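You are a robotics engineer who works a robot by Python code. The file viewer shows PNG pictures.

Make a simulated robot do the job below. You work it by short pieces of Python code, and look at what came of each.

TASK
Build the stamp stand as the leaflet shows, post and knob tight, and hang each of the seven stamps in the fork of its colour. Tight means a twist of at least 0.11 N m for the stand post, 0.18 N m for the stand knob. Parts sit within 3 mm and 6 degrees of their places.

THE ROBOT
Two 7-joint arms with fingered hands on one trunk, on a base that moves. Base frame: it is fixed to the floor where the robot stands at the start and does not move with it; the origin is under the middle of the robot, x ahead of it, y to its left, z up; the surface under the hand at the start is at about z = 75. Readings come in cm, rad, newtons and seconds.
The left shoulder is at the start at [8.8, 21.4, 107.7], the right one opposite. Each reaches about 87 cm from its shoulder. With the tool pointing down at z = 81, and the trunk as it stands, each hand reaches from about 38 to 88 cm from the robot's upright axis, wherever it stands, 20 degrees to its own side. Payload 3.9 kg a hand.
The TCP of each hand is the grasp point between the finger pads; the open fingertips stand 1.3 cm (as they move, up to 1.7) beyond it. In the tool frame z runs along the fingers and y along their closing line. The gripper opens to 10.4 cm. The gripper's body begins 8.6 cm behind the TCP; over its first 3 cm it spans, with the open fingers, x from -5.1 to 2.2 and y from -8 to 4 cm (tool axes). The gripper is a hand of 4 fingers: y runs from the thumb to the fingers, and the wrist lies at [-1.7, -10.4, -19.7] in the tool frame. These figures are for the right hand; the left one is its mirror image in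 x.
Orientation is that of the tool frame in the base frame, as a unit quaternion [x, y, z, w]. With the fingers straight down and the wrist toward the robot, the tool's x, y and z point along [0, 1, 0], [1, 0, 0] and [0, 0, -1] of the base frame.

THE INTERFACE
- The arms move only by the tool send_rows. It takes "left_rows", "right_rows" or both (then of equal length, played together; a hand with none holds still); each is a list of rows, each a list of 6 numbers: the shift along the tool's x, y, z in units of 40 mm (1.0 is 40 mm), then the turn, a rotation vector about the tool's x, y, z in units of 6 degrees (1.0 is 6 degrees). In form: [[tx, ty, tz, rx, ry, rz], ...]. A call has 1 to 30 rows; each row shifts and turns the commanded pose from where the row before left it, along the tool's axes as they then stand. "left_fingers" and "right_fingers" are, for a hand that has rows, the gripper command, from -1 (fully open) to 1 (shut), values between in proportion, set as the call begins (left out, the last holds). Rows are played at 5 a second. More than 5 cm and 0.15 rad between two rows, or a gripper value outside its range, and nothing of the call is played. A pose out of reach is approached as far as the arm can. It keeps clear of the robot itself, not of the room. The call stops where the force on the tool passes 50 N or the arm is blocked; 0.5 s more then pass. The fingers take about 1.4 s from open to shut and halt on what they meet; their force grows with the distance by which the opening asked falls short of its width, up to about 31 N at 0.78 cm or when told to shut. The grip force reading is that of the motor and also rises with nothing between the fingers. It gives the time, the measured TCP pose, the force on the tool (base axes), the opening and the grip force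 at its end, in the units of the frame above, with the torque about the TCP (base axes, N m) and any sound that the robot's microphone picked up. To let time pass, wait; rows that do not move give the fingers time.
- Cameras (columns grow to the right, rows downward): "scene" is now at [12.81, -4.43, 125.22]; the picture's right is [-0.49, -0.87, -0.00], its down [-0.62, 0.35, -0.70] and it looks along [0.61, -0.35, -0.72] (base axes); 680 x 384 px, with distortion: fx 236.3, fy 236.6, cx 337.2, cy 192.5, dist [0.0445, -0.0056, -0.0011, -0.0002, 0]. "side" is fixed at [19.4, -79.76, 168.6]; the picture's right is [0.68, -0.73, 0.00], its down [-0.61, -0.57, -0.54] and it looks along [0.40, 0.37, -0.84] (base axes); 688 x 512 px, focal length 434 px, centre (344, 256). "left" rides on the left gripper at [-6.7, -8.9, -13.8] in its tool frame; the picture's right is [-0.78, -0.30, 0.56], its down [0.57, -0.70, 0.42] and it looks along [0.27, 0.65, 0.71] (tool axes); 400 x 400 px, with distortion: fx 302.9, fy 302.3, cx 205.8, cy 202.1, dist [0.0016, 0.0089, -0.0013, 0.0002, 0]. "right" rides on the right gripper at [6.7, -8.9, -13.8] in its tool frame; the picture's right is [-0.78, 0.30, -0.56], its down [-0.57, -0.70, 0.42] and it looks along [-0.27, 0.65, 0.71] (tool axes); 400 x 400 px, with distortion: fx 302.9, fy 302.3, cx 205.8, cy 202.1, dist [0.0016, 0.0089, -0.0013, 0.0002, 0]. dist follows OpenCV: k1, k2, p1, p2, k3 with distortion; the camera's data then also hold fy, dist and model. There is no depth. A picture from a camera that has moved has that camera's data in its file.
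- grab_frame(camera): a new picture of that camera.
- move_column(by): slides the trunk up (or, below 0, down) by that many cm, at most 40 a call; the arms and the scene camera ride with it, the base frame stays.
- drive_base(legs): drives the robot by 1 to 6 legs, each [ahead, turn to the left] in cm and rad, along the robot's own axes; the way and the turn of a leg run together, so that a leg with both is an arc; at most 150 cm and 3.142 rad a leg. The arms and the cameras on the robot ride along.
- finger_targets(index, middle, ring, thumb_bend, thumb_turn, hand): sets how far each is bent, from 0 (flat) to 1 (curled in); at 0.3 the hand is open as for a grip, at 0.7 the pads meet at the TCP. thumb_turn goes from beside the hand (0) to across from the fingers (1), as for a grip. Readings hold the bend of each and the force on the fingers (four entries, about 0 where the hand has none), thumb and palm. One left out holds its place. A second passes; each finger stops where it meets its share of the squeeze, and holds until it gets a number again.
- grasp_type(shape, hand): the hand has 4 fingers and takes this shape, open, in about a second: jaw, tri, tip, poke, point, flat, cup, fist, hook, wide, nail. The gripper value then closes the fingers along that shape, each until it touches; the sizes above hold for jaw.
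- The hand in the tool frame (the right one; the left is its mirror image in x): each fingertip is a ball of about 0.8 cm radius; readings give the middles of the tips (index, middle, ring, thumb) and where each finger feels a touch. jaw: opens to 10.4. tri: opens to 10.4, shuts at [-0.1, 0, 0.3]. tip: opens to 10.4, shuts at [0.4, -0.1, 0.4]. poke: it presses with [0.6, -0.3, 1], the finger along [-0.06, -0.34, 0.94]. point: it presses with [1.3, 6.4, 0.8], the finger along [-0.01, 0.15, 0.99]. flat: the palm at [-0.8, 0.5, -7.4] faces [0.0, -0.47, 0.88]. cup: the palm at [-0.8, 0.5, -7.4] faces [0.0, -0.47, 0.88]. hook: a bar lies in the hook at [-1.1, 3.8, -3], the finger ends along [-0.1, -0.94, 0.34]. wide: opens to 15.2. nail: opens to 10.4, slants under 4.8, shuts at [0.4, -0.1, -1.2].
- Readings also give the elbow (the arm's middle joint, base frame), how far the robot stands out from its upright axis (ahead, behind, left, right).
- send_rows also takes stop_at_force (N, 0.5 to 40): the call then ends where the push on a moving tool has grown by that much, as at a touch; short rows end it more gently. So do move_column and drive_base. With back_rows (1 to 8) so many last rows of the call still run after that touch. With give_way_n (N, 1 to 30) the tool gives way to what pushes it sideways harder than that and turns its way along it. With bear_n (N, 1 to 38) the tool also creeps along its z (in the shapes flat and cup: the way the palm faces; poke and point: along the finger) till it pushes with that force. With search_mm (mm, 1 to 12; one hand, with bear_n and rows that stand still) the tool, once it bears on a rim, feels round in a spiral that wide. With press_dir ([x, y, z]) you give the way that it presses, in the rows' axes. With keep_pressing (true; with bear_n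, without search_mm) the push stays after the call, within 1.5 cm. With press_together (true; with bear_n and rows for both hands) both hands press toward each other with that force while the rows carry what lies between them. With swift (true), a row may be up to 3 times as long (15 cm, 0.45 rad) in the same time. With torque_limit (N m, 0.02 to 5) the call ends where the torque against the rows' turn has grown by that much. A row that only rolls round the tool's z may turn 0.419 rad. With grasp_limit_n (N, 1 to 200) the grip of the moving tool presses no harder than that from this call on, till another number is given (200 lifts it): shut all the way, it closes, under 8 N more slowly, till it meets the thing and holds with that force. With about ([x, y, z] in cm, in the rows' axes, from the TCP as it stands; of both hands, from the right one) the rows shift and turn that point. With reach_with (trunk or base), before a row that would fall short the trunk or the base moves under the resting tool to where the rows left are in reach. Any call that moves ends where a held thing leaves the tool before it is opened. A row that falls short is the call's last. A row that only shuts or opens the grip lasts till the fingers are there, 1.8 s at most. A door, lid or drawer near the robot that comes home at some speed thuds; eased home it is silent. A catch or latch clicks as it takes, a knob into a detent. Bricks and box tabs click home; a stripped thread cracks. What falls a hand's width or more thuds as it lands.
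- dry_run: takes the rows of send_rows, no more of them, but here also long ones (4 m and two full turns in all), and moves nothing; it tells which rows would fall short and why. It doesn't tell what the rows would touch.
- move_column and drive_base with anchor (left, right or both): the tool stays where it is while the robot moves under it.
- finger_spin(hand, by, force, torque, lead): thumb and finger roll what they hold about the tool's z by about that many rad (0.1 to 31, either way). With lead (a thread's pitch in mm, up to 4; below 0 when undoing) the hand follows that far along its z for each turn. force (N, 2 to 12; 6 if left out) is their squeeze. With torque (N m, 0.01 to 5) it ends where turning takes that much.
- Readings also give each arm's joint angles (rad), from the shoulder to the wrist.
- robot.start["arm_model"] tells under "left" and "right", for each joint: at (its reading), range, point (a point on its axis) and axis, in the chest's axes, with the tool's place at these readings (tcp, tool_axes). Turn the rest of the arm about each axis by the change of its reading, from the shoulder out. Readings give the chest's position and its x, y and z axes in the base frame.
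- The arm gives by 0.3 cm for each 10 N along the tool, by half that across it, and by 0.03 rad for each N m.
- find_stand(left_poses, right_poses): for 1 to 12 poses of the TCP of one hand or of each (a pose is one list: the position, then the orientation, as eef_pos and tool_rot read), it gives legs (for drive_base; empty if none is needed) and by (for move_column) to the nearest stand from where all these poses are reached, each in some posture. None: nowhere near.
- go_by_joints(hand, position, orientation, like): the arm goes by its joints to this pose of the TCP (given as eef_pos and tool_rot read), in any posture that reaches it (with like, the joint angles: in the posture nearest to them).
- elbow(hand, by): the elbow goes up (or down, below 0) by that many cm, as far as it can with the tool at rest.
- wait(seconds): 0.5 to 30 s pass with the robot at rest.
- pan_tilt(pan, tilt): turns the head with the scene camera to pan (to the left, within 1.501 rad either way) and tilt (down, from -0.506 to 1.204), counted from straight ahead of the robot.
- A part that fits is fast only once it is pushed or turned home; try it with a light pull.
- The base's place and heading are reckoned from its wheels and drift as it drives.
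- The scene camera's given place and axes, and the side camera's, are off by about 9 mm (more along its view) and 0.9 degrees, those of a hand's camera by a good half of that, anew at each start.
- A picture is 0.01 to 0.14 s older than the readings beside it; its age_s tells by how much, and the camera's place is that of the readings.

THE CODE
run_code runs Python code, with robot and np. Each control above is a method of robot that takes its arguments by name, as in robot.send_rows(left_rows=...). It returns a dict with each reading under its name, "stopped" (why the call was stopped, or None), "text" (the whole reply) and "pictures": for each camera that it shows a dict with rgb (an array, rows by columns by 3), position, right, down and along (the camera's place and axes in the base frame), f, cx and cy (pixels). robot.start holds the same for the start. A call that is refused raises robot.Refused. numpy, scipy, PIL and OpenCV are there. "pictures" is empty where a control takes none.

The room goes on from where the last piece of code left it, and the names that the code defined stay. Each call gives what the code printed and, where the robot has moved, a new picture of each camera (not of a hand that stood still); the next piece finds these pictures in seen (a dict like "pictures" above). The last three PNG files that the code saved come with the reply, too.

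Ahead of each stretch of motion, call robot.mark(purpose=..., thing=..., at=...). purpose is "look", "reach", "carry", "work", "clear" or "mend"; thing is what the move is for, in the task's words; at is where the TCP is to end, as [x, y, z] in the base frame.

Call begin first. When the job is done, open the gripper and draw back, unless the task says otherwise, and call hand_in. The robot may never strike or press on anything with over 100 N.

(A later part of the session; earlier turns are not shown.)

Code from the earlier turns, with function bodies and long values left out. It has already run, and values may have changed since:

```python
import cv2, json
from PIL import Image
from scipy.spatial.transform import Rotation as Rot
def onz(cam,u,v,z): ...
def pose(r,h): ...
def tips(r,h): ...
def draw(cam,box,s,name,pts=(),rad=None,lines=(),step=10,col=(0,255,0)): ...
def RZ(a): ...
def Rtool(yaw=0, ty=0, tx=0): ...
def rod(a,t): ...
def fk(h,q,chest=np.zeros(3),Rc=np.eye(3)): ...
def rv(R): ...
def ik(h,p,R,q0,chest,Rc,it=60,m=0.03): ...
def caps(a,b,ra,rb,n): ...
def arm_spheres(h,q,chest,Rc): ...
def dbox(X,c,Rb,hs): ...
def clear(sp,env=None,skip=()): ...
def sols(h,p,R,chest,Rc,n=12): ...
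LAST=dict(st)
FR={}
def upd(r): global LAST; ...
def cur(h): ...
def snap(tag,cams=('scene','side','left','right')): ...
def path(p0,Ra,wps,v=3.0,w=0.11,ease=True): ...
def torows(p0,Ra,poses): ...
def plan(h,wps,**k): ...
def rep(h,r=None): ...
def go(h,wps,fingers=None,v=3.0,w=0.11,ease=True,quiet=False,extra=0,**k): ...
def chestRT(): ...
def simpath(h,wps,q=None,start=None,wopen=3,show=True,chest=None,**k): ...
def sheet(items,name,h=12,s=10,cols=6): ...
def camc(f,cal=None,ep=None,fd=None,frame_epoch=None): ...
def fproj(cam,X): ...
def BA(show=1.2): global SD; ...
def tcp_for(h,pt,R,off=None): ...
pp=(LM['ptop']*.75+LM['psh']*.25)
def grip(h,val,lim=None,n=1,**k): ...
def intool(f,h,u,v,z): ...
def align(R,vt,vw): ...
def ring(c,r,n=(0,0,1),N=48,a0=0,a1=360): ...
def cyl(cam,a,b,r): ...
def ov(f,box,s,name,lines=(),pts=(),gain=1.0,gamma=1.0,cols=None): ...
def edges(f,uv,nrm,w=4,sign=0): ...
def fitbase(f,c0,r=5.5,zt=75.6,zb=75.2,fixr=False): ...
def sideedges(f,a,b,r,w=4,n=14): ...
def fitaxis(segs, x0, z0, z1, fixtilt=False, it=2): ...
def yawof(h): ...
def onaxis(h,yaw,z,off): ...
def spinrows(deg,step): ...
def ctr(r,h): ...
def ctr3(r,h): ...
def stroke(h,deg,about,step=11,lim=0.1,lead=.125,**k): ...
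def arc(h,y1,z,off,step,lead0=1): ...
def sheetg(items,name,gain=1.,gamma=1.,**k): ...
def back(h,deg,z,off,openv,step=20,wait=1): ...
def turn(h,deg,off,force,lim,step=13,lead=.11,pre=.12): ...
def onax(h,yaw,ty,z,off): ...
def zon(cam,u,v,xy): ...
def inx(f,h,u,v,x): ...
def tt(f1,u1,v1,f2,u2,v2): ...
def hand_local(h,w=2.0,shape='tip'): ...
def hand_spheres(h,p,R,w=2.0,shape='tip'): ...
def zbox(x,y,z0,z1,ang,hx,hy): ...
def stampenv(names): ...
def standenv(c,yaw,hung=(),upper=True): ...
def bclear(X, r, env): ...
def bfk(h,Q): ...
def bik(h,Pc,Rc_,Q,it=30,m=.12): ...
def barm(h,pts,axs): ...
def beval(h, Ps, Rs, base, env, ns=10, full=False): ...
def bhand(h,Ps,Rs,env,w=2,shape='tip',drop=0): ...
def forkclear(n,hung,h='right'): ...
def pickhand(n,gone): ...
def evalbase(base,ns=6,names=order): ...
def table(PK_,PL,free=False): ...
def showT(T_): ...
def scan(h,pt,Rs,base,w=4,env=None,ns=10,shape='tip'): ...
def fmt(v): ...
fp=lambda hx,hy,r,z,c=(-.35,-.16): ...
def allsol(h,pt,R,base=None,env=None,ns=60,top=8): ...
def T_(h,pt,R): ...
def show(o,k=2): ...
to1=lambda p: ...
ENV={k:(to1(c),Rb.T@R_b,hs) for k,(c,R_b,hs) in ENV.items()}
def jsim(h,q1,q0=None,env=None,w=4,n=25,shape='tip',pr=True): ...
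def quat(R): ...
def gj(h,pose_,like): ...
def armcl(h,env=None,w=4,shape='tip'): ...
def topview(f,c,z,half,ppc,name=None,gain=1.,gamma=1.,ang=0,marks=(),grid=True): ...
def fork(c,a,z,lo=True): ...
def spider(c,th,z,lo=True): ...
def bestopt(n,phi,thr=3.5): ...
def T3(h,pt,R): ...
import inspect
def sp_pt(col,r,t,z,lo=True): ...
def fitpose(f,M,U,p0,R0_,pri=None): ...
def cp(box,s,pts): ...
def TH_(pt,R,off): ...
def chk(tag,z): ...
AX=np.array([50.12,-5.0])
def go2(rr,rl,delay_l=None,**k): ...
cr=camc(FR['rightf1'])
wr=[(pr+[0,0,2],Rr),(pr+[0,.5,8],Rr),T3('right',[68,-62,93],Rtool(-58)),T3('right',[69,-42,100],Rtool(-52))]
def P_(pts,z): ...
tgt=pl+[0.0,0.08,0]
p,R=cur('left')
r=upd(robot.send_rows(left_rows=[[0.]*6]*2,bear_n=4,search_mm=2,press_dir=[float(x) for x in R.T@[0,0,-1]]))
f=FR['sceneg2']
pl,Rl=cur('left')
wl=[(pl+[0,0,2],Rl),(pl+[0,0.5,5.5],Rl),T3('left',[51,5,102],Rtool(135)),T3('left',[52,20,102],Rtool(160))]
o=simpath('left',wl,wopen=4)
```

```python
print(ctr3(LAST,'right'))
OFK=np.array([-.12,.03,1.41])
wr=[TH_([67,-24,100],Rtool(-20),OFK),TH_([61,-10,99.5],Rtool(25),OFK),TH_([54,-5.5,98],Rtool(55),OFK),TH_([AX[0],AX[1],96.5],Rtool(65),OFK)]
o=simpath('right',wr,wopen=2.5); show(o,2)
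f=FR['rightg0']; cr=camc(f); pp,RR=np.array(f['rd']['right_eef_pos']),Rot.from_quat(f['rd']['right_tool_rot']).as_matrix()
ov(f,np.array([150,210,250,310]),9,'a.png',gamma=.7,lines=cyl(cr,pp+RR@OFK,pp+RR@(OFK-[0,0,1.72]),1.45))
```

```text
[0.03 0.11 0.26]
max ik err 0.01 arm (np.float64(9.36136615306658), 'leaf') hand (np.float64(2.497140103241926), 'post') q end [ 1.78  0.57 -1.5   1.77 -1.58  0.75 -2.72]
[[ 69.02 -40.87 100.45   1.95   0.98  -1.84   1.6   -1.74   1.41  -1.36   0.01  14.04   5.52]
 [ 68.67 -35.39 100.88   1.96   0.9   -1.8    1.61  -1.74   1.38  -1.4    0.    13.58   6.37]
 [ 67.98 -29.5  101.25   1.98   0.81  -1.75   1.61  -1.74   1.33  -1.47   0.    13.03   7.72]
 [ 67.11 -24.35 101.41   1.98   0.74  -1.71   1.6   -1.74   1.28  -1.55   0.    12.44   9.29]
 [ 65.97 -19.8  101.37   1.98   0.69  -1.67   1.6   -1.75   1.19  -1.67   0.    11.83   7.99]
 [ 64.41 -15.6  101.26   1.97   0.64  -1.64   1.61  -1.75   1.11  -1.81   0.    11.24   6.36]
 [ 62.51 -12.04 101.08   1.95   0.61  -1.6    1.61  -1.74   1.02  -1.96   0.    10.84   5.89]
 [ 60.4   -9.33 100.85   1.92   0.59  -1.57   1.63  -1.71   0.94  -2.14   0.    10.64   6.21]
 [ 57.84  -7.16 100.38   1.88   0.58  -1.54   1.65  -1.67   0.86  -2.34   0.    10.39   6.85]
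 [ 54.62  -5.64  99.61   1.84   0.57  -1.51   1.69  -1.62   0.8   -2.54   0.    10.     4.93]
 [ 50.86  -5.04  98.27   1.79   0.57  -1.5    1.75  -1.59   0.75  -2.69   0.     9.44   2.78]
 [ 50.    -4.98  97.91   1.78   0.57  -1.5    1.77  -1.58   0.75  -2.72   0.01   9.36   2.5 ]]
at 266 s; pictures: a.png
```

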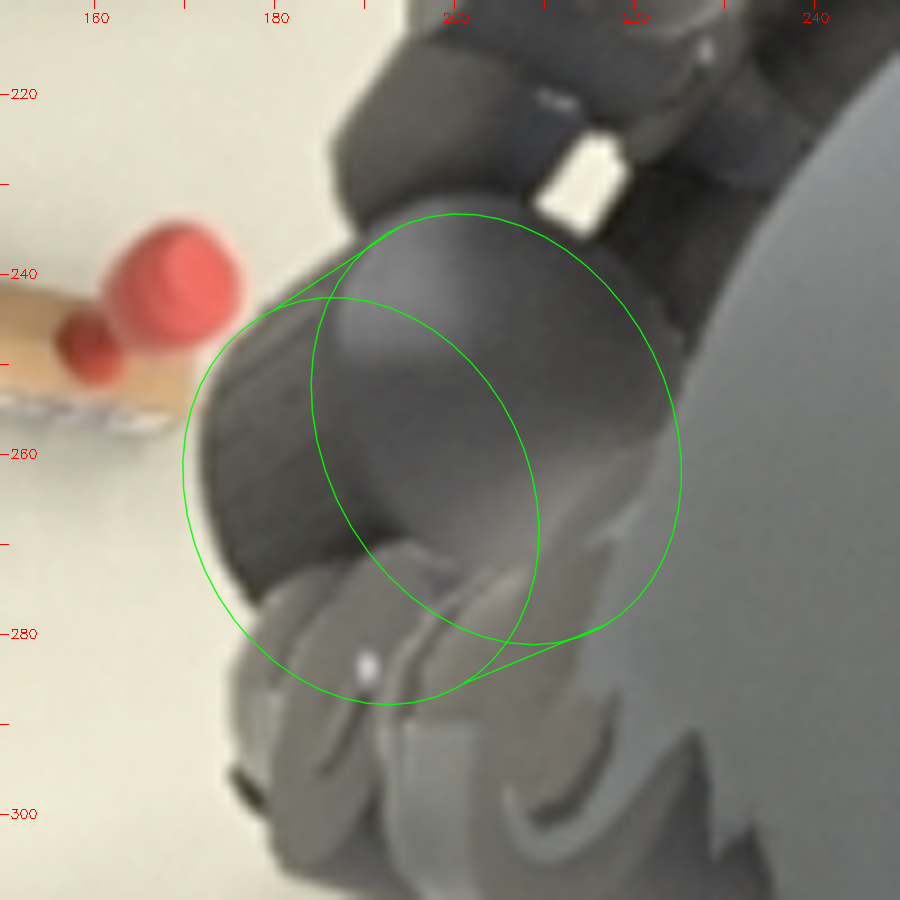

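```python
robot.mark(purpose='clear',thing='three-fork spider',at=[52,20,100.5])
r=grip('left',0.2,None,n=3)
pl,Rl=cur('left')
wl=[(pl+[0,0,2],Rl),(pl+[0,0.5,5.5],Rl),T3('left',[51,5,101],Rtool(130)),T3('left',[52,20,100.5],Rtool(150))]
OFK=np.array([-.1,.1,1.41])
wr=[TH_([67,-24,100],Rtool(-20),OFK),TH_([61,-10,99.5],Rtool(25),OFK),TH_([54,-5.5,98],Rtool(55),OFK),TH_([AX[0],AX[1],96.2],Rtool(65),OFK)]
rl=plan('left',wl,v=2.6); rr=plan('right',wr,v=3,w=.115); print(len(rl),len(rr))
rr=[[0.]*6]*5+rr; rl=rl+[[0.]*6]*(len(rr)-len(rl))
d=robot.dry_run(right_rows=rr,left_rows=rl); print(d['text'][:60],len(rr))
if d['text'].startswith('every'):
    robot.mark(purpose='carry',thing='stand knob',at=[50.0,-5.0,96.2])
    r=go2(rr,rl,delay_l=0)
    snap('h0')
    f=FR['righth0']; ov(f,np.array([80,190,260,370]),5,'a.png',lines=cyl(camc(f),np.r_[AX,93.57],np.r_[AX,94.75],.35))
    f=FR['sceneh0']; ov(f,np.array([60,280,200,384]),7,'b.png',lines=cyl(camc(f),np.r_[AX,93.57],np.r_[AX,94.75],.35))
```

```text
left t 267.7 pos [50.2  -5.16 93.45] z [-0.024, 0.043, -0.999] yaw 119.9 F [-0.8, 0.1, -0.1] T [0.05, 0.01, -0.02] w 4.31 gf 0.0 stop None
   tips [[-0.87, 2.81, 0.42], [1.11, 2.88, 0.28], [3.04, -0.65, -5.39], [0.14, -2.96, 0.2]] ff [0.0, 0.0, 0.0, 0.0, 0.0, 0.1] q [1.866, 1.038, -1.986, 1.918, -1.218, 1.728, 0.086] chest [10.57, -20.77, 115.93]
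14 21
every row is in reach
left fingertips at the last pose, as n 26
right t 273.4 pos [49.87 -5.07 97.57] z [0.002, 0.002, -1.0] yaw 64.9 F [0.2, 0.6, -0.6] T [-0.02, 0.01, -0.02] w 2.06 gf 11.8 stop None
   tips [[0.88, 1.91, 0.47], [-1.14, 1.7, 0.44], [-3.03, -0.43, -6.4], [-0.01, -1.88, 0.27]] ff [6.3, 5.3, 0.1, 0.0, 10.5, 0.0] q [1.777, 0.572, -1.501, 1.768, -1.59, 0.742, -2.723] chest [10.36, -20.8, 115.67]
left t 273.4 pos [ 52.15  20.17 101.05] z [0.002, 0.001, -1.0] yaw 149.6 F [0.3, 0.6, -0.5] T [0.01, 0.0, 0.0] w 4.31 gf 0.0 stop None
   tips [[-0.87, 2.81, 0.42], [1.11, 2.88, 0.28], [3.04, -0.65, -5.39], [0.14, -2.96, 0.2]] ff [0.0, 0.1, 0.0, 0.0, 0.0, 0.0] q [1.915, 1.775, -2.04, 1.738, -1.415, 2.0, -0.25] chest [10.36, -20.8, 115.67]
at 273 s; pictures: scene, right, left, side, a.png, b.png
```

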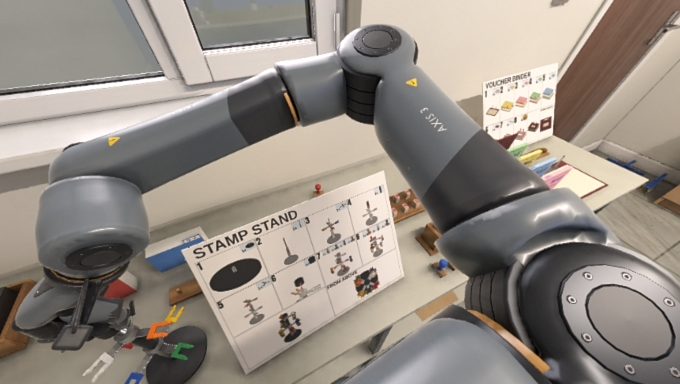

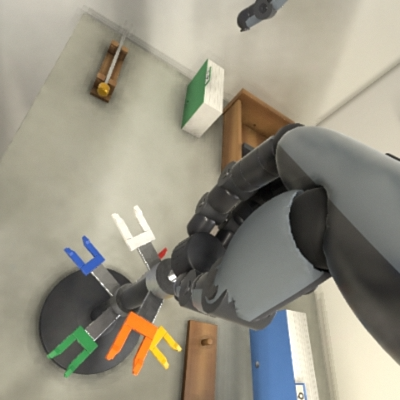

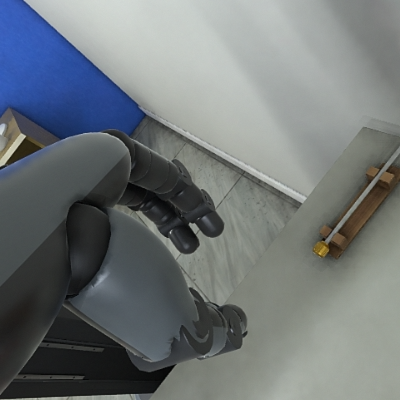

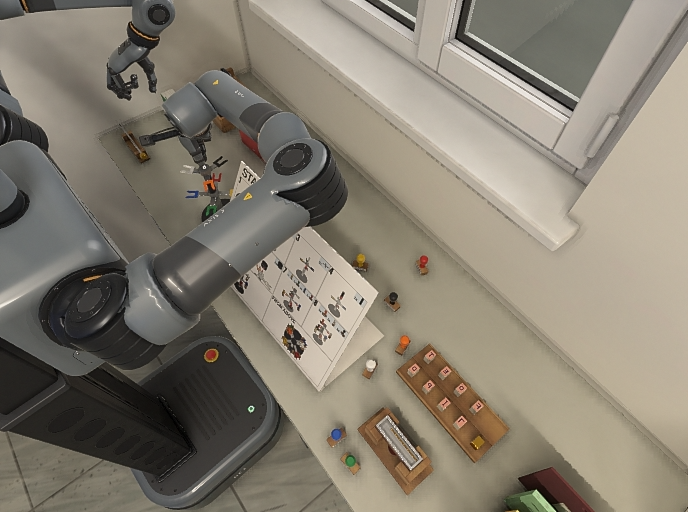

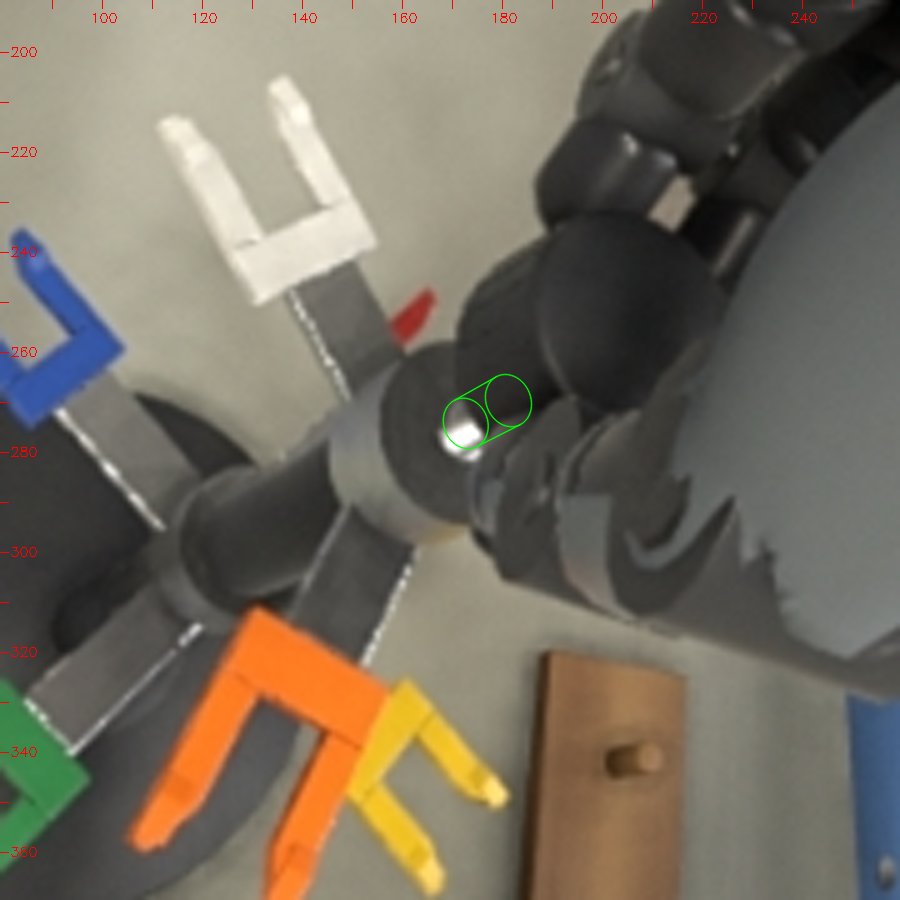

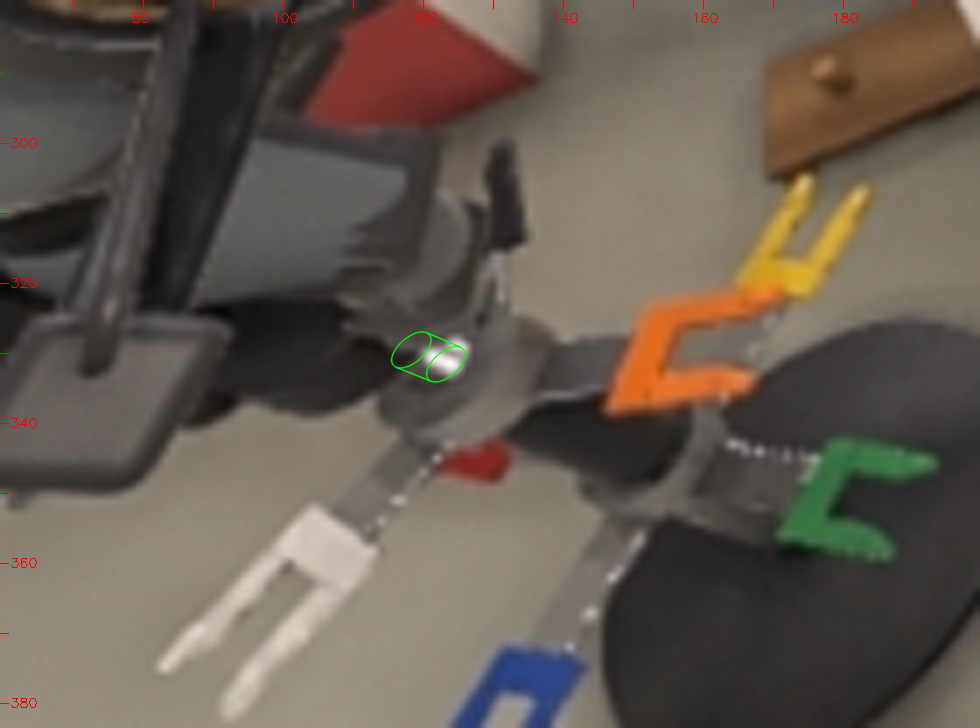

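```python
f=FR['righth0']; cr=camc(f); p,R=cur('right')
Hh=onz(cr,*cp((80,190),5,[(463,433)])[0],93.57); print(Hh, fitbase('righth0',AX,zt=75.6,zb=75.1))
kb=p+R@np.array([-.14,.17,1.41])
ov(f,np.array([140,215,240,315]),9,'a.png',gamma=.65,lines=cyl(cr,kb,kb+[0,0,1.72],1.42)+cyl(cr,Hh,Hh-[0,0,1.55],1.3))
print(kb)
cs=camc(FR['sceneh0'])
ov(FR['sceneh0'],np.array([85,305,145,355]),15,'b.png',gamma=.65,lines=cyl(cs,kb,kb+[0,0,1.72],1.42)+cyl(cs,Hh,Hh-[0,0,1.55],1.3))
```

```text
[50.07 -5.14 93.57] (array([50.22, -5.06]), np.float64(5.603594324346827), np.int64(55), np.float64(0.011842211474220932))
[50.07 -4.97 96.16]
at 273 s; pictures: a.png, b.png
```

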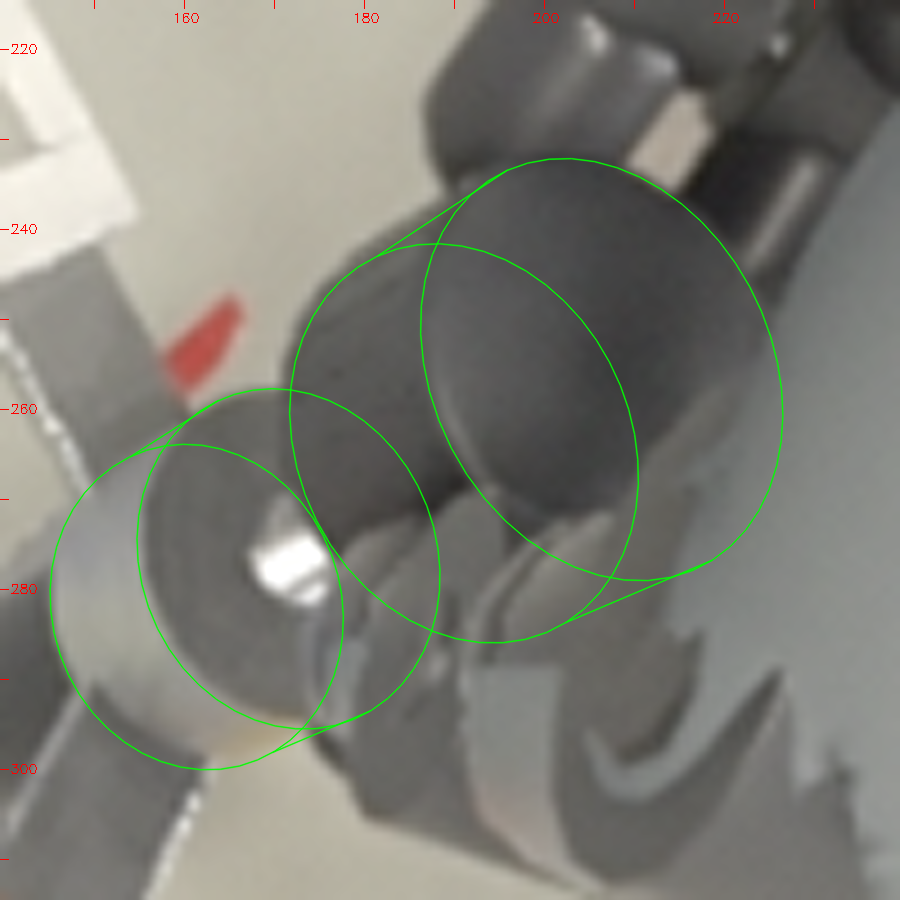

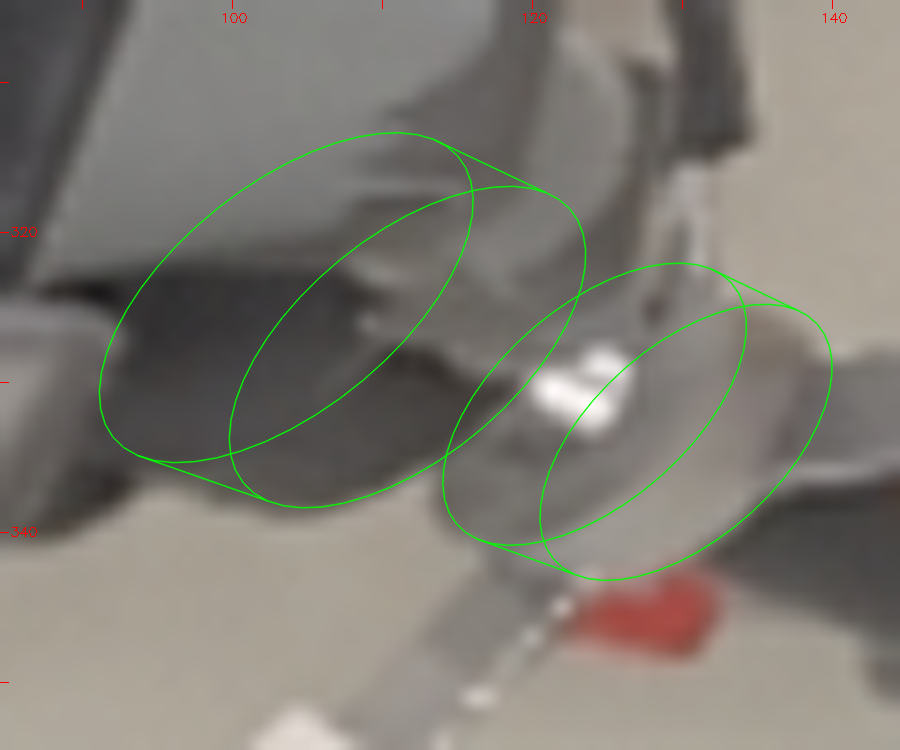

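```python
tgt=p+[0.06,-0.13,0]
go('right',[(tgt+[0,0,-.9],R)],v=.5,quiet=True)
r=go('right',[(tgt+[0,0,-2.4],R)],v=.2,ease=False,stop_at_force=3.5)
snap('h1')
f=FR['righth1']; cr=camc(f); p,R=cur('right'); kb=p+R@np.array([-.12,.17,1.41])
ov(f,np.array([140,215,240,315]),9,'a.png',gamma=.65,lines=cyl(cr,kb,kb+[0,0,1.72],1.42)+cyl(cr,Hh,Hh-[0,0,1.55],1.3)); print(kb)
```

```text
right t 276.6 pos [49.97 -5.15 95.45] z [0.002, 0.002, -1.0] yaw 64.8 F [0.5, 0.1, 0.2] T [0.05, -0.01, -0.04] w 2.28 gf 12.0 stop stopped in row 9 (right hand): the force on the tool changed by as much as was asked; the commanded pose now lies on the row's line, as far along as the tool got
   tips [[0.79, 1.95, 0.28], [-1.14, 1.77, 0.28], [-3.03, -0.43, -6.4], [-0.08, -1.83, 0.35]] ff [6.0, 6.2, 0.0, 0.0, 10.3, 0.1] q [1.752, 0.553, -1.529, 1.765, -1.639, 0.712, -2.697] chest [10.36, -20.81, 115.67]
[50.15 -5.05 94.04]
at 277 s; pictures: scene, right, side, a.png
```

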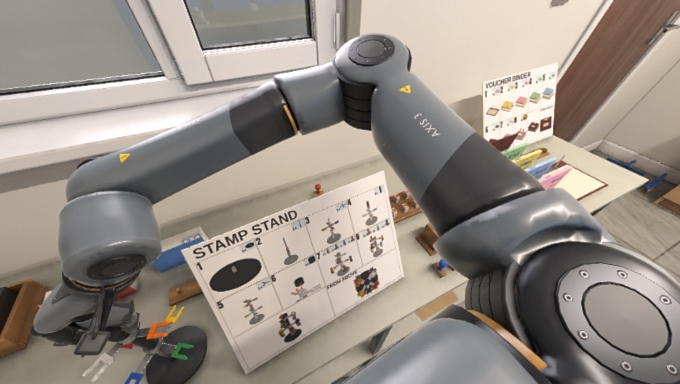

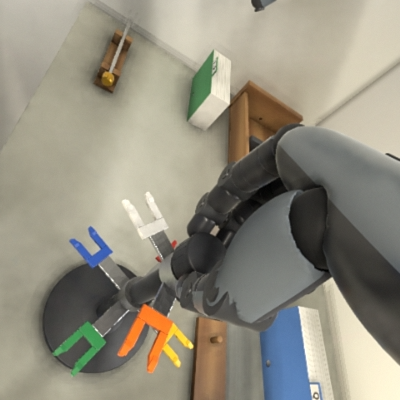

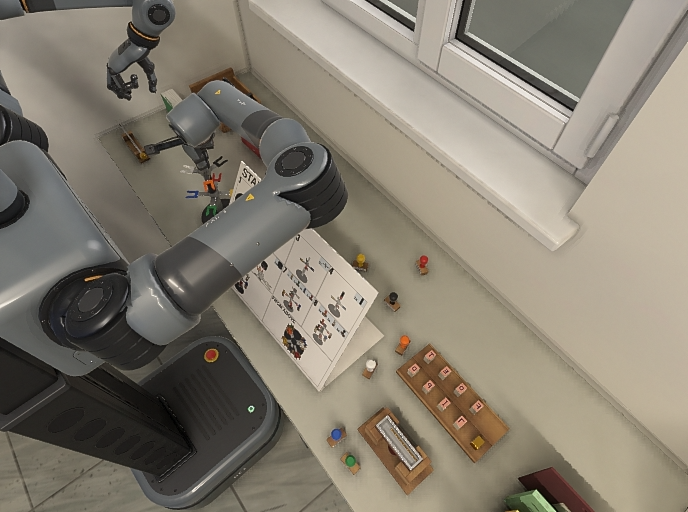

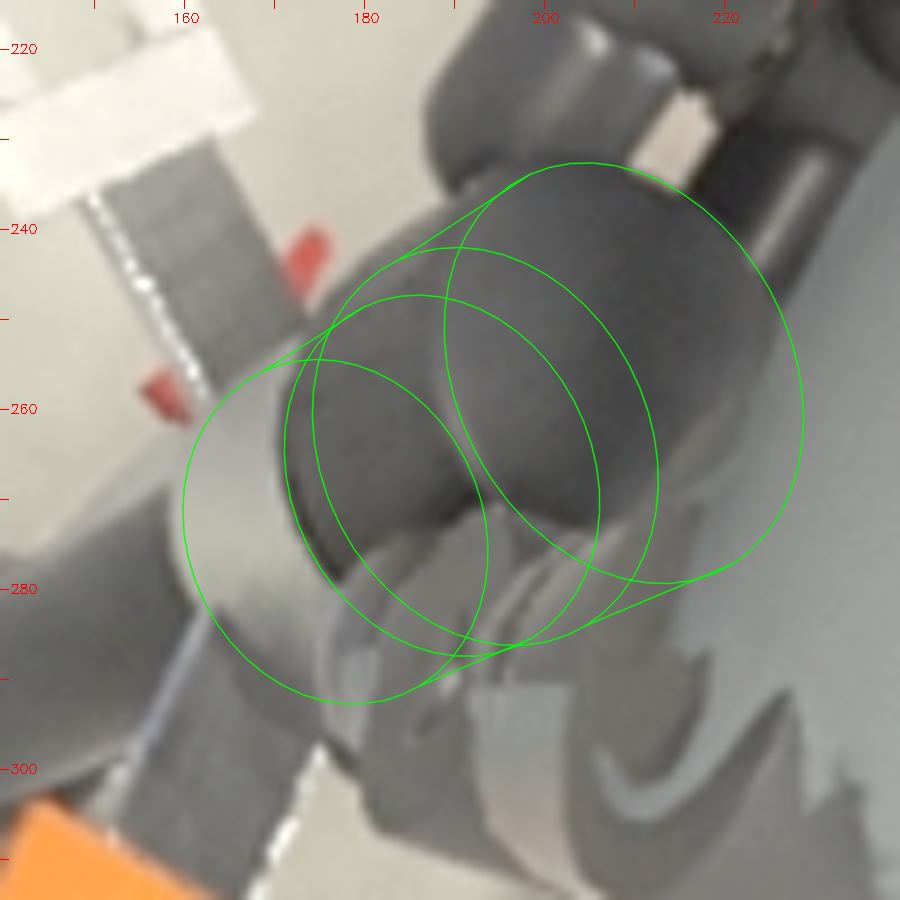

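```python
print(ctr3(LAST,'right'))
off=np.array([-.08,.1,.3])
p,R=cur('right')
rows=spinrows(330,13); print(len(rows))
w=[TH_(p+R@off,RZ(-a)@R,off) for a in range(30,331,30)]
o=simpath('right',w,wopen=2.5,w=.2,ease=False)
rows=[[0.,0,0,0,0,x[5]] for x in rows]
d=robot.dry_run(right_rows=rows); print(d['text'][:200])
if d['text'].startswith('every'):
    robot.mark(purpose='work',thing='stand knob',at=[50.1,-5.05,95.3])
    r=turn('right',330,off,12,.15,lead=.1,pre=.12); rep('right')
    snap('h2')
    print(fitbase('sceneh2',AX,zt=75.6,zb=75.1))
    ov(FR['righth2'],np.array([80,190,260,370]),5,'a.png',gamma=.8)
    ov(FR['sceneh2'],np.array([60,280,200,384]),7,'b.png')
```

```text
[0.   0.13 0.29]
27
max ik err 0.01 arm (np.float64(6.1586530638521015), 'leaf') hand (np.float64(0.7280257753436041), 'post') q end [ 1.87  0.53 -1.8   1.65 -0.74  0.55  2.39]
right hand would fall short: row 12, 13, 14, 15, 16, 17, 18, 19, 20, 21, 22, 23, 24, 25, 26, 27 (row 12: the arm would meet the robot's body; short by 0.0 cm and 0.157 rad; another posture of the arm
at 277 s; pictures: scene, side
```

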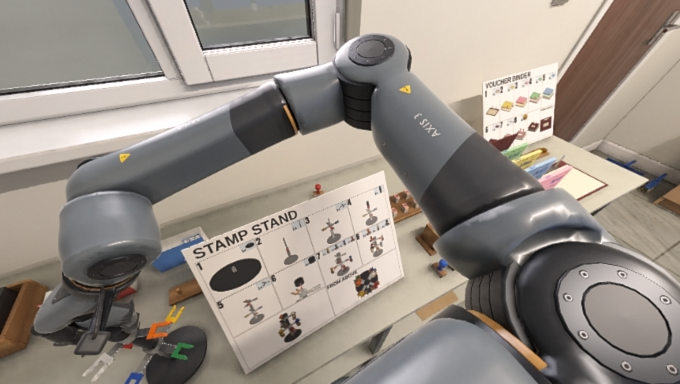

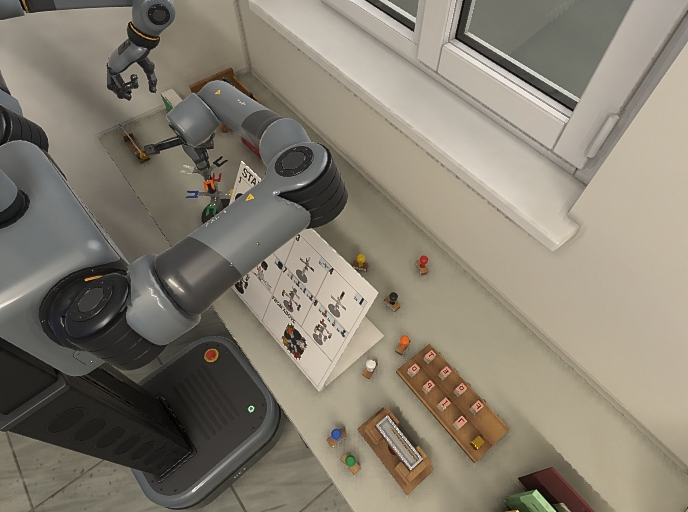

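```python
print(d['text'][:900])
c,Rc=chestRT(); ql=np.array(LAST['left_joint angles'])
SL=np.vstack([arm_spheres('left',ql,c,Rc),hand_spheres('left',*cur('left'),4)])
def sdist(A,B): return (np.linalg.norm(A[:,None,:3]-B[None,:,:3],axis=2)-A[:,None,3]-B[None,:,3]).min()
for x,(a,b) in list(zip(o,path(p,R,w,w=.2,ease=False)))[::2]:
    print('%.0f'%np.degrees(np.arctan2(b[1,1],b[0,1])),x[4],'%.1f'%sdist(SL,np.vstack([arm_spheres('right',x[4],c,Rc),hand_spheres('right',a,b,3)])))
print(LAST['left_elbow'])
pl,Rl=cur('left')
rl=torows(pl,Rl,[(pl+[-3,12,0],RZ(-40)@Rl)])
d=robot.dry_run(right_rows=[[0.]*6]+rows,left_rows=rl+[[0.]*6]*len(rows)); print(d['text'][:400])
```

```text
right hand would fall short: row 12, 13, 14, 15, 16, 17, 18, 19, 20, 21, 22, 23, 24, 25, 26, 27 (row 12: the arm would meet the robot's body; short by 0.0 cm and 0.157 rad; another posture of the arm reaches the last pose; with reach_with the robot looks for a place from which the rows are in reach)
right fingertips at the last pose, as now bent (base frame): [[49.0, -3.4, 95.1], [50.9, -3.4, 95.1], [52.9, -5.3, 101.8], [50.2, -7.1, 95.1]]
53 [ 1.84  0.53 -1.56  1.8  -1.77  0.77 -2.33] 16.4
31 [ 1.94  0.43 -1.56  1.81 -1.91  1.   -1.78] 13.8
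8 [ 2.    0.3  -1.55  1.73 -1.88  1.26 -1.41] 12.7
-15 [ 2.03  0.17 -1.55  1.58 -1.78  1.49 -1.13] 11.1
-38 [ 2.03  0.04 -1.55  1.38 -1.65  1.68 -0.89] 7.3
-60 [ 2.   -0.07 -1.55  1.15 -1.53  1.84 -0.66] 4.1
-83 [ 1.95 -0.16 -1.55  0.92 -1.41  1.96 -0.42] 4.0
-106 [ 1.97 -0.21 -1.68  0.74 -1.11  1.98 -0.16] 2.6
-129 [ 1.93 -0.22 -1.76  0.63 -0.87  1.98  0.14] 2.4
-151 [ 1.85 -0.16 -1.73  0.64 -0.75  1.92  0.5 ] 4.0
-174 [ 1.78 -0.02 -1.68  0.79 -0.67  1.74  0.88] 7.4
163 [ 1.73  0.14 -1.64  1.01 -0.63  1.48  1.23] 11.4
140 [ 1.71  0.31 -1.64  1.25 -0.63  1.19  1.57] 15.0
118 [ 1.74  0.45 -1.68  1.46 -0.67  0.87  1.94] 15.2
95 [ 1.87  0.53 -1.8   1.65 -0.74  0.55  2.39] 15.9
[29.09, 26.49, 127.7]
right hand would fall short: row 13, 14, 15, 16, 17, 18, 19, 20, 21, 22, 23, 24, 25, 26, 27, 28 (row 13: the arm would meet the robot's body; short by 0.0 cm and 0.157 rad; another posture of the arm reaches the last pose; with reach_with the robot looks for a place from which the rows are in reach)
left fingertips at the last pose, as now bent (base frame): [[48.9, 35.1, 100.5], [47.0, 34.5, 100.
at 277 s; pictures: scene, side
```

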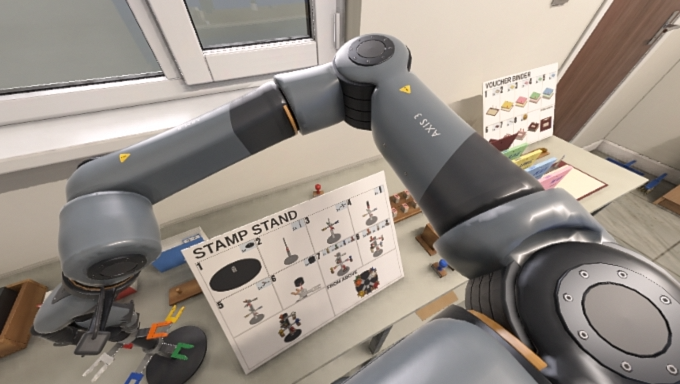

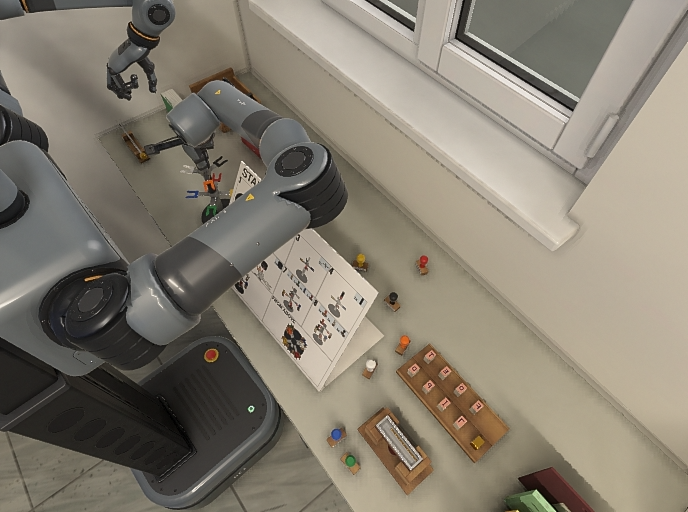

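```python
def dr(h,rows):
    d=robot.dry_run(**{h+'_rows':rows}); return d['text'].split('\n')[0][:260]
for dp in ([0,0,-18],[0,-3,0],[0,-6,0],[0,-10,0],[4,-4,0],[0,0,-6]):
    r0=torows(p,R,[(p+dp,R)])
    ww=[(p+dp,RZ(-a)@R) for a in range(0,331,30)]
    oo=simpath('right',ww,show=False,w=.2)
    print(dp,'min q2 %.2f'%min(x[4][1] for x in oo),'max q6 %.2f'%max(x[4][5] for x in oo),'dL %.1f'%min(sdist(SL,arm_spheres('right',x[4],c,Rc)) for x in oo),dr('right',r0+rows))
```

```text
[0, 0, -18] min q2 -0.37 max q6 1.98 dL 9.5 right hand would fall short: row 12, 13, 14, 15, 16, 17, 18, 19, 20, 21, 22, 23, 24, 25, 26, 27, 28 (row 12: the arm would meet the robot's body; short by 0.0 cm and 0.175 rad; another posture of the arm reaches the last pose; with reach_with the robot looks f
[0, -3, 0] min q2 -0.08 max q6 1.98 dL 5.0 every row is in reach
[0, -6, 0] min q2 0.04 max q6 1.98 dL 7.8 every row is in reach
[0, -10, 0] min q2 0.18 max q6 1.98 dL 11.1 every row is in reach
[4, -4, 0] min q2 -0.11 max q6 1.98 dL 4.7 every row is in reach
[0, 0, -6] min q2 -0.29 max q6 1.98 dL 3.9 right hand would fall short: row 13, 14, 15, 16, 17, 18, 19, 20, 21, 22, 23, 24, 25, 26, 27, 28 (row 13: the arm would meet the robot's body; short by 0.0 cm and 0.157 rad; another posture of the arm reaches the last pose; with reach_with the robot looks for a
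at 277 s; pictures: scene, side
```

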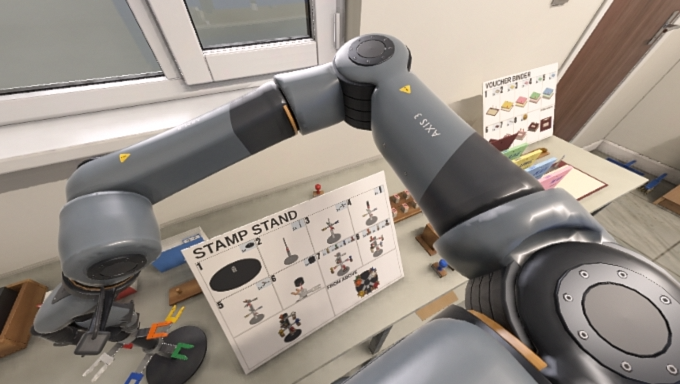

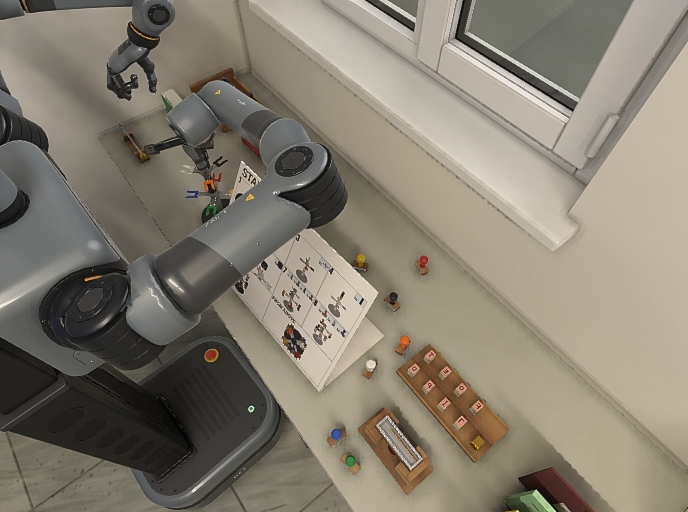

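```python
print(dr('right',spinrows(135,13)))
robot.mark(purpose='work',thing='stand knob',at=[50.1,-5.05,95.3])
r=turn('right',135,off,12,.15,lead=.1,pre=.12); rep('right')
snap('h2')
print(fitbase('sceneh2',AX,zt=75.6,zb=75.1))
ov(FR['righth2'],np.array([80,190,260,370]),5,'a.png',gamma=.8)
ov(FR['sceneh2'],np.array([60,280,200,384]),7,'b.png')
```

```text
every row is in reach
right t 279.7 pos [50.17 -4.99 95.22] z [0.0, -0.002, -1.0] yaw -70.2 F [0.7, 0.5, 0.8] T [-0.01, -0.04, 0.02] w 2.32 gf 12.4 stop None
   tips [[0.79, 1.95, 0.28], [-1.14, 1.77, 0.28], [-3.03, -0.43, -6.4], [-0.11, -1.93, 0.17]] ff [6.7, 4.9, 0.1, 0.1, 10.2, 0.0] q [1.836, -0.119, -1.398, 1.058, -1.693, 2.011, -0.545] chest [10.33, -20.81, 115.66]
(array([50.03, -4.95]), np.float64(5.63606416280745), np.int64(49), np.float64(0.019819223792969964))
at 280 s; pictures: scene, right, side, a.png, b.png
```

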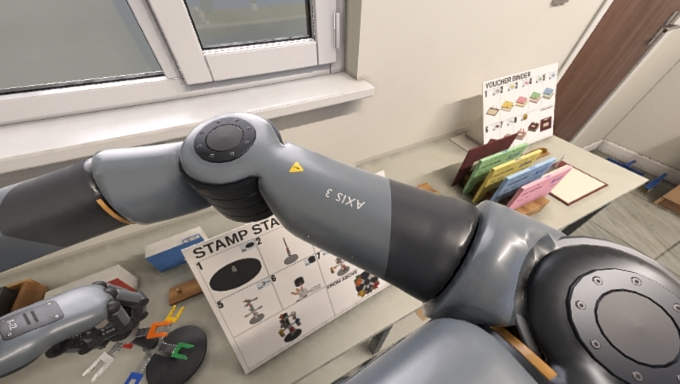

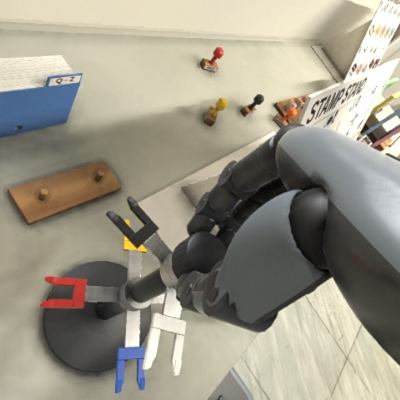

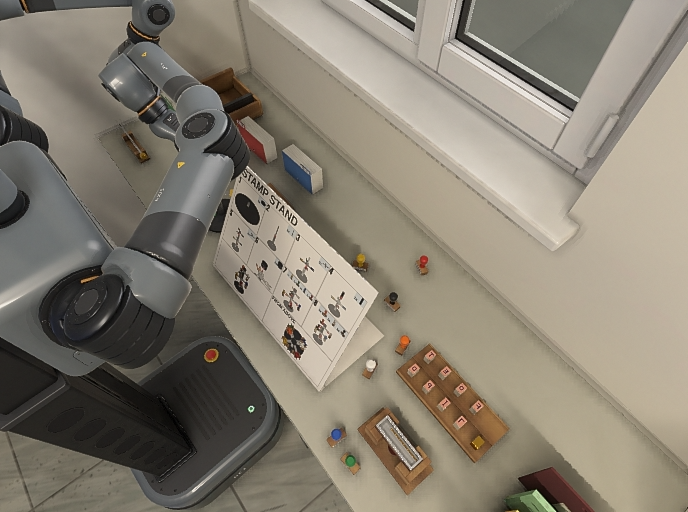

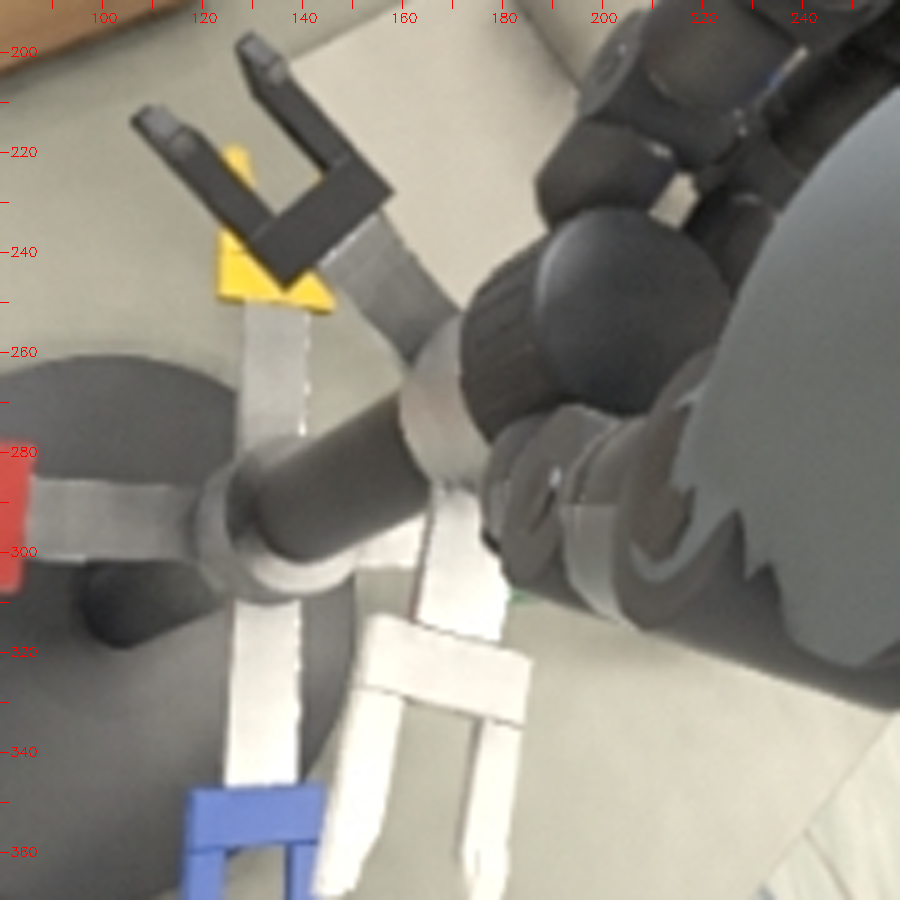

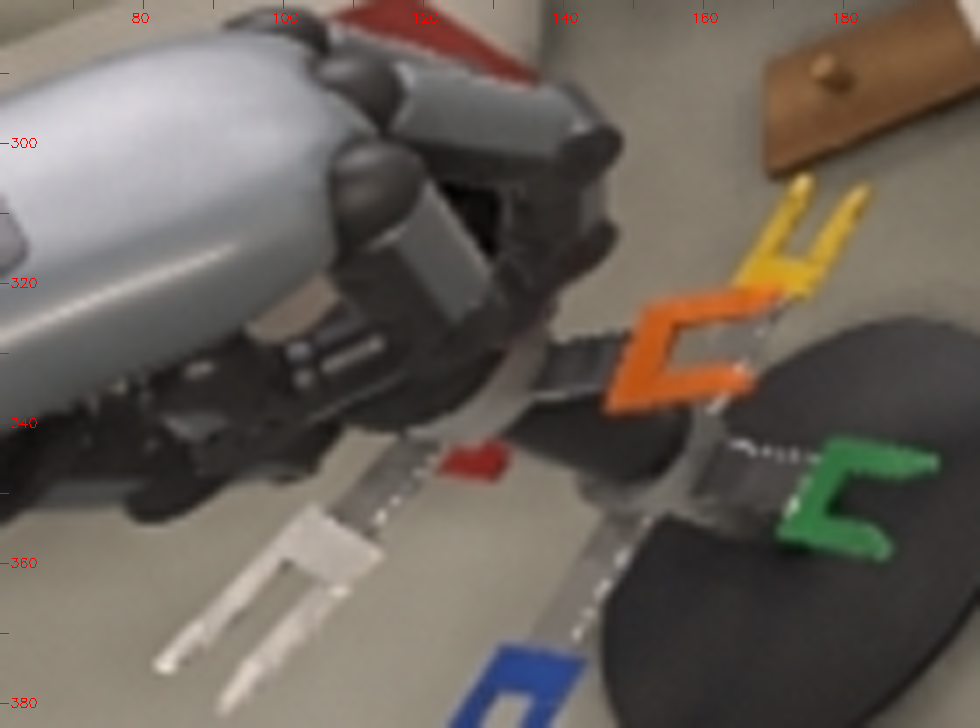

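```python
AX=np.array([50.1,-5.07])
def blob(f,col,box):
    im=f['rgb'][box[1]:box[3],box[0]:box[2]].astype(float); r,g,b=im[...,0],im[...,1],im[...,2]
    m={'orange':(r>170)&(g<135)&(g>60)&(b<70)&(r-g>75),'green':(g>r+25)&(g>b+15),'blue':(b>r+40)&(b>g+25),'yellow':(r>160)&(g>125)&(b<80)&(r-g<65)}[col]
    ys,xs=np.nonzero(m); return (np.array([xs.mean()+box[0],ys.mean()+box[1]]).round(1),len(xs)) if len(xs)>3 else (np.zeros(2),0)
BOX=(70,295,200,384)
o0=blob(FR['sceneh2'],'orange',BOX)[0]; g0=blob(FR['sceneh2'],'green',BOX)[0]; print(o0,g0)
zk=94.9; NS=1
def cycle(force=12,lim=.13,deg=135):
    global zk,NS
    r=back('right',deg,zk,off,0.2,step=20); 
    if r['stopped']: print('back stopped',r['stopped']); return True
    snap('kb%d'%NS,('right',))
    r=turn('right',deg,off,force,lim,step=15,lead=.1,pre=.08); NS+=1; zk-=.035
    snap('k%d'%NS,('scene','right')); f=FR['scenek%d'%NS]
    o1=blob(f,'orange',BOX)[0]-o0; g1=blob(f,'green',BOX)[0]-g0
    print(NS,r['time'],r['right_eef_pos'],'yaw %.0f'%yawof('right'),'F',r['right_ft_force'],'Tz',r['right_wrist_torque'][2],'w',r['right_grip_width'],'ff',r['right_finger forces'],'or',o1,'gr',g1,r['stopped'],[l for l in r['text'].split('\n') if 'sound' in l or 'hear' in l])
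    return bool(r['stopped']) or np.abs(o1).max()>1.5 or np.abs(g1).max()>1.5
for i in range(3):
    if cycle(): break
ims=[FR['rightkb%d'%k]['rgb'][215:315,140:240] for k in range(1,NS)]
Image.fromarray(np.hstack([cv2.resize((255*(i/255.)**.7).astype(np.uint8),None,fx=5,fy=5,interpolation=cv2.INTER_CUBIC) for i in ims])).save('a.png')
```

```text
[157.  329.2] [180.6 350.3]
2 286.9 [50.09, -5.06, 95.13] yaw -70 F [2.8, 1.2, -0.4] Tz 0.01 w 2.29 ff [6.8, 4.1, 0.0, 0.0, 9.8, 0.0] or [-0.2 -0.1] gr [-0.4  0.1] None []
3 294.3 [50.2, -4.99, 95.27] yaw -70 F [1.5, -2.8, 0.5] Tz 0.05 w 2.06 ff [9.2, 5.4, 0.0, 0.1, 10.4, 0.0] or [-0.2  0.6] gr [-0.1  0.5] None []
4 301.8 [50.2, -5.02, 94.89] yaw -70 F [2.0, -3.3, -0.4] Tz 0.05 w 2.19 ff [7.2, 5.9, 0.1, 0.1, 9.3, 0.0] or [0.  0.9] gr [-0.3  0.8] None []
at 302 s; pictures: scene, right, side, a.png
```

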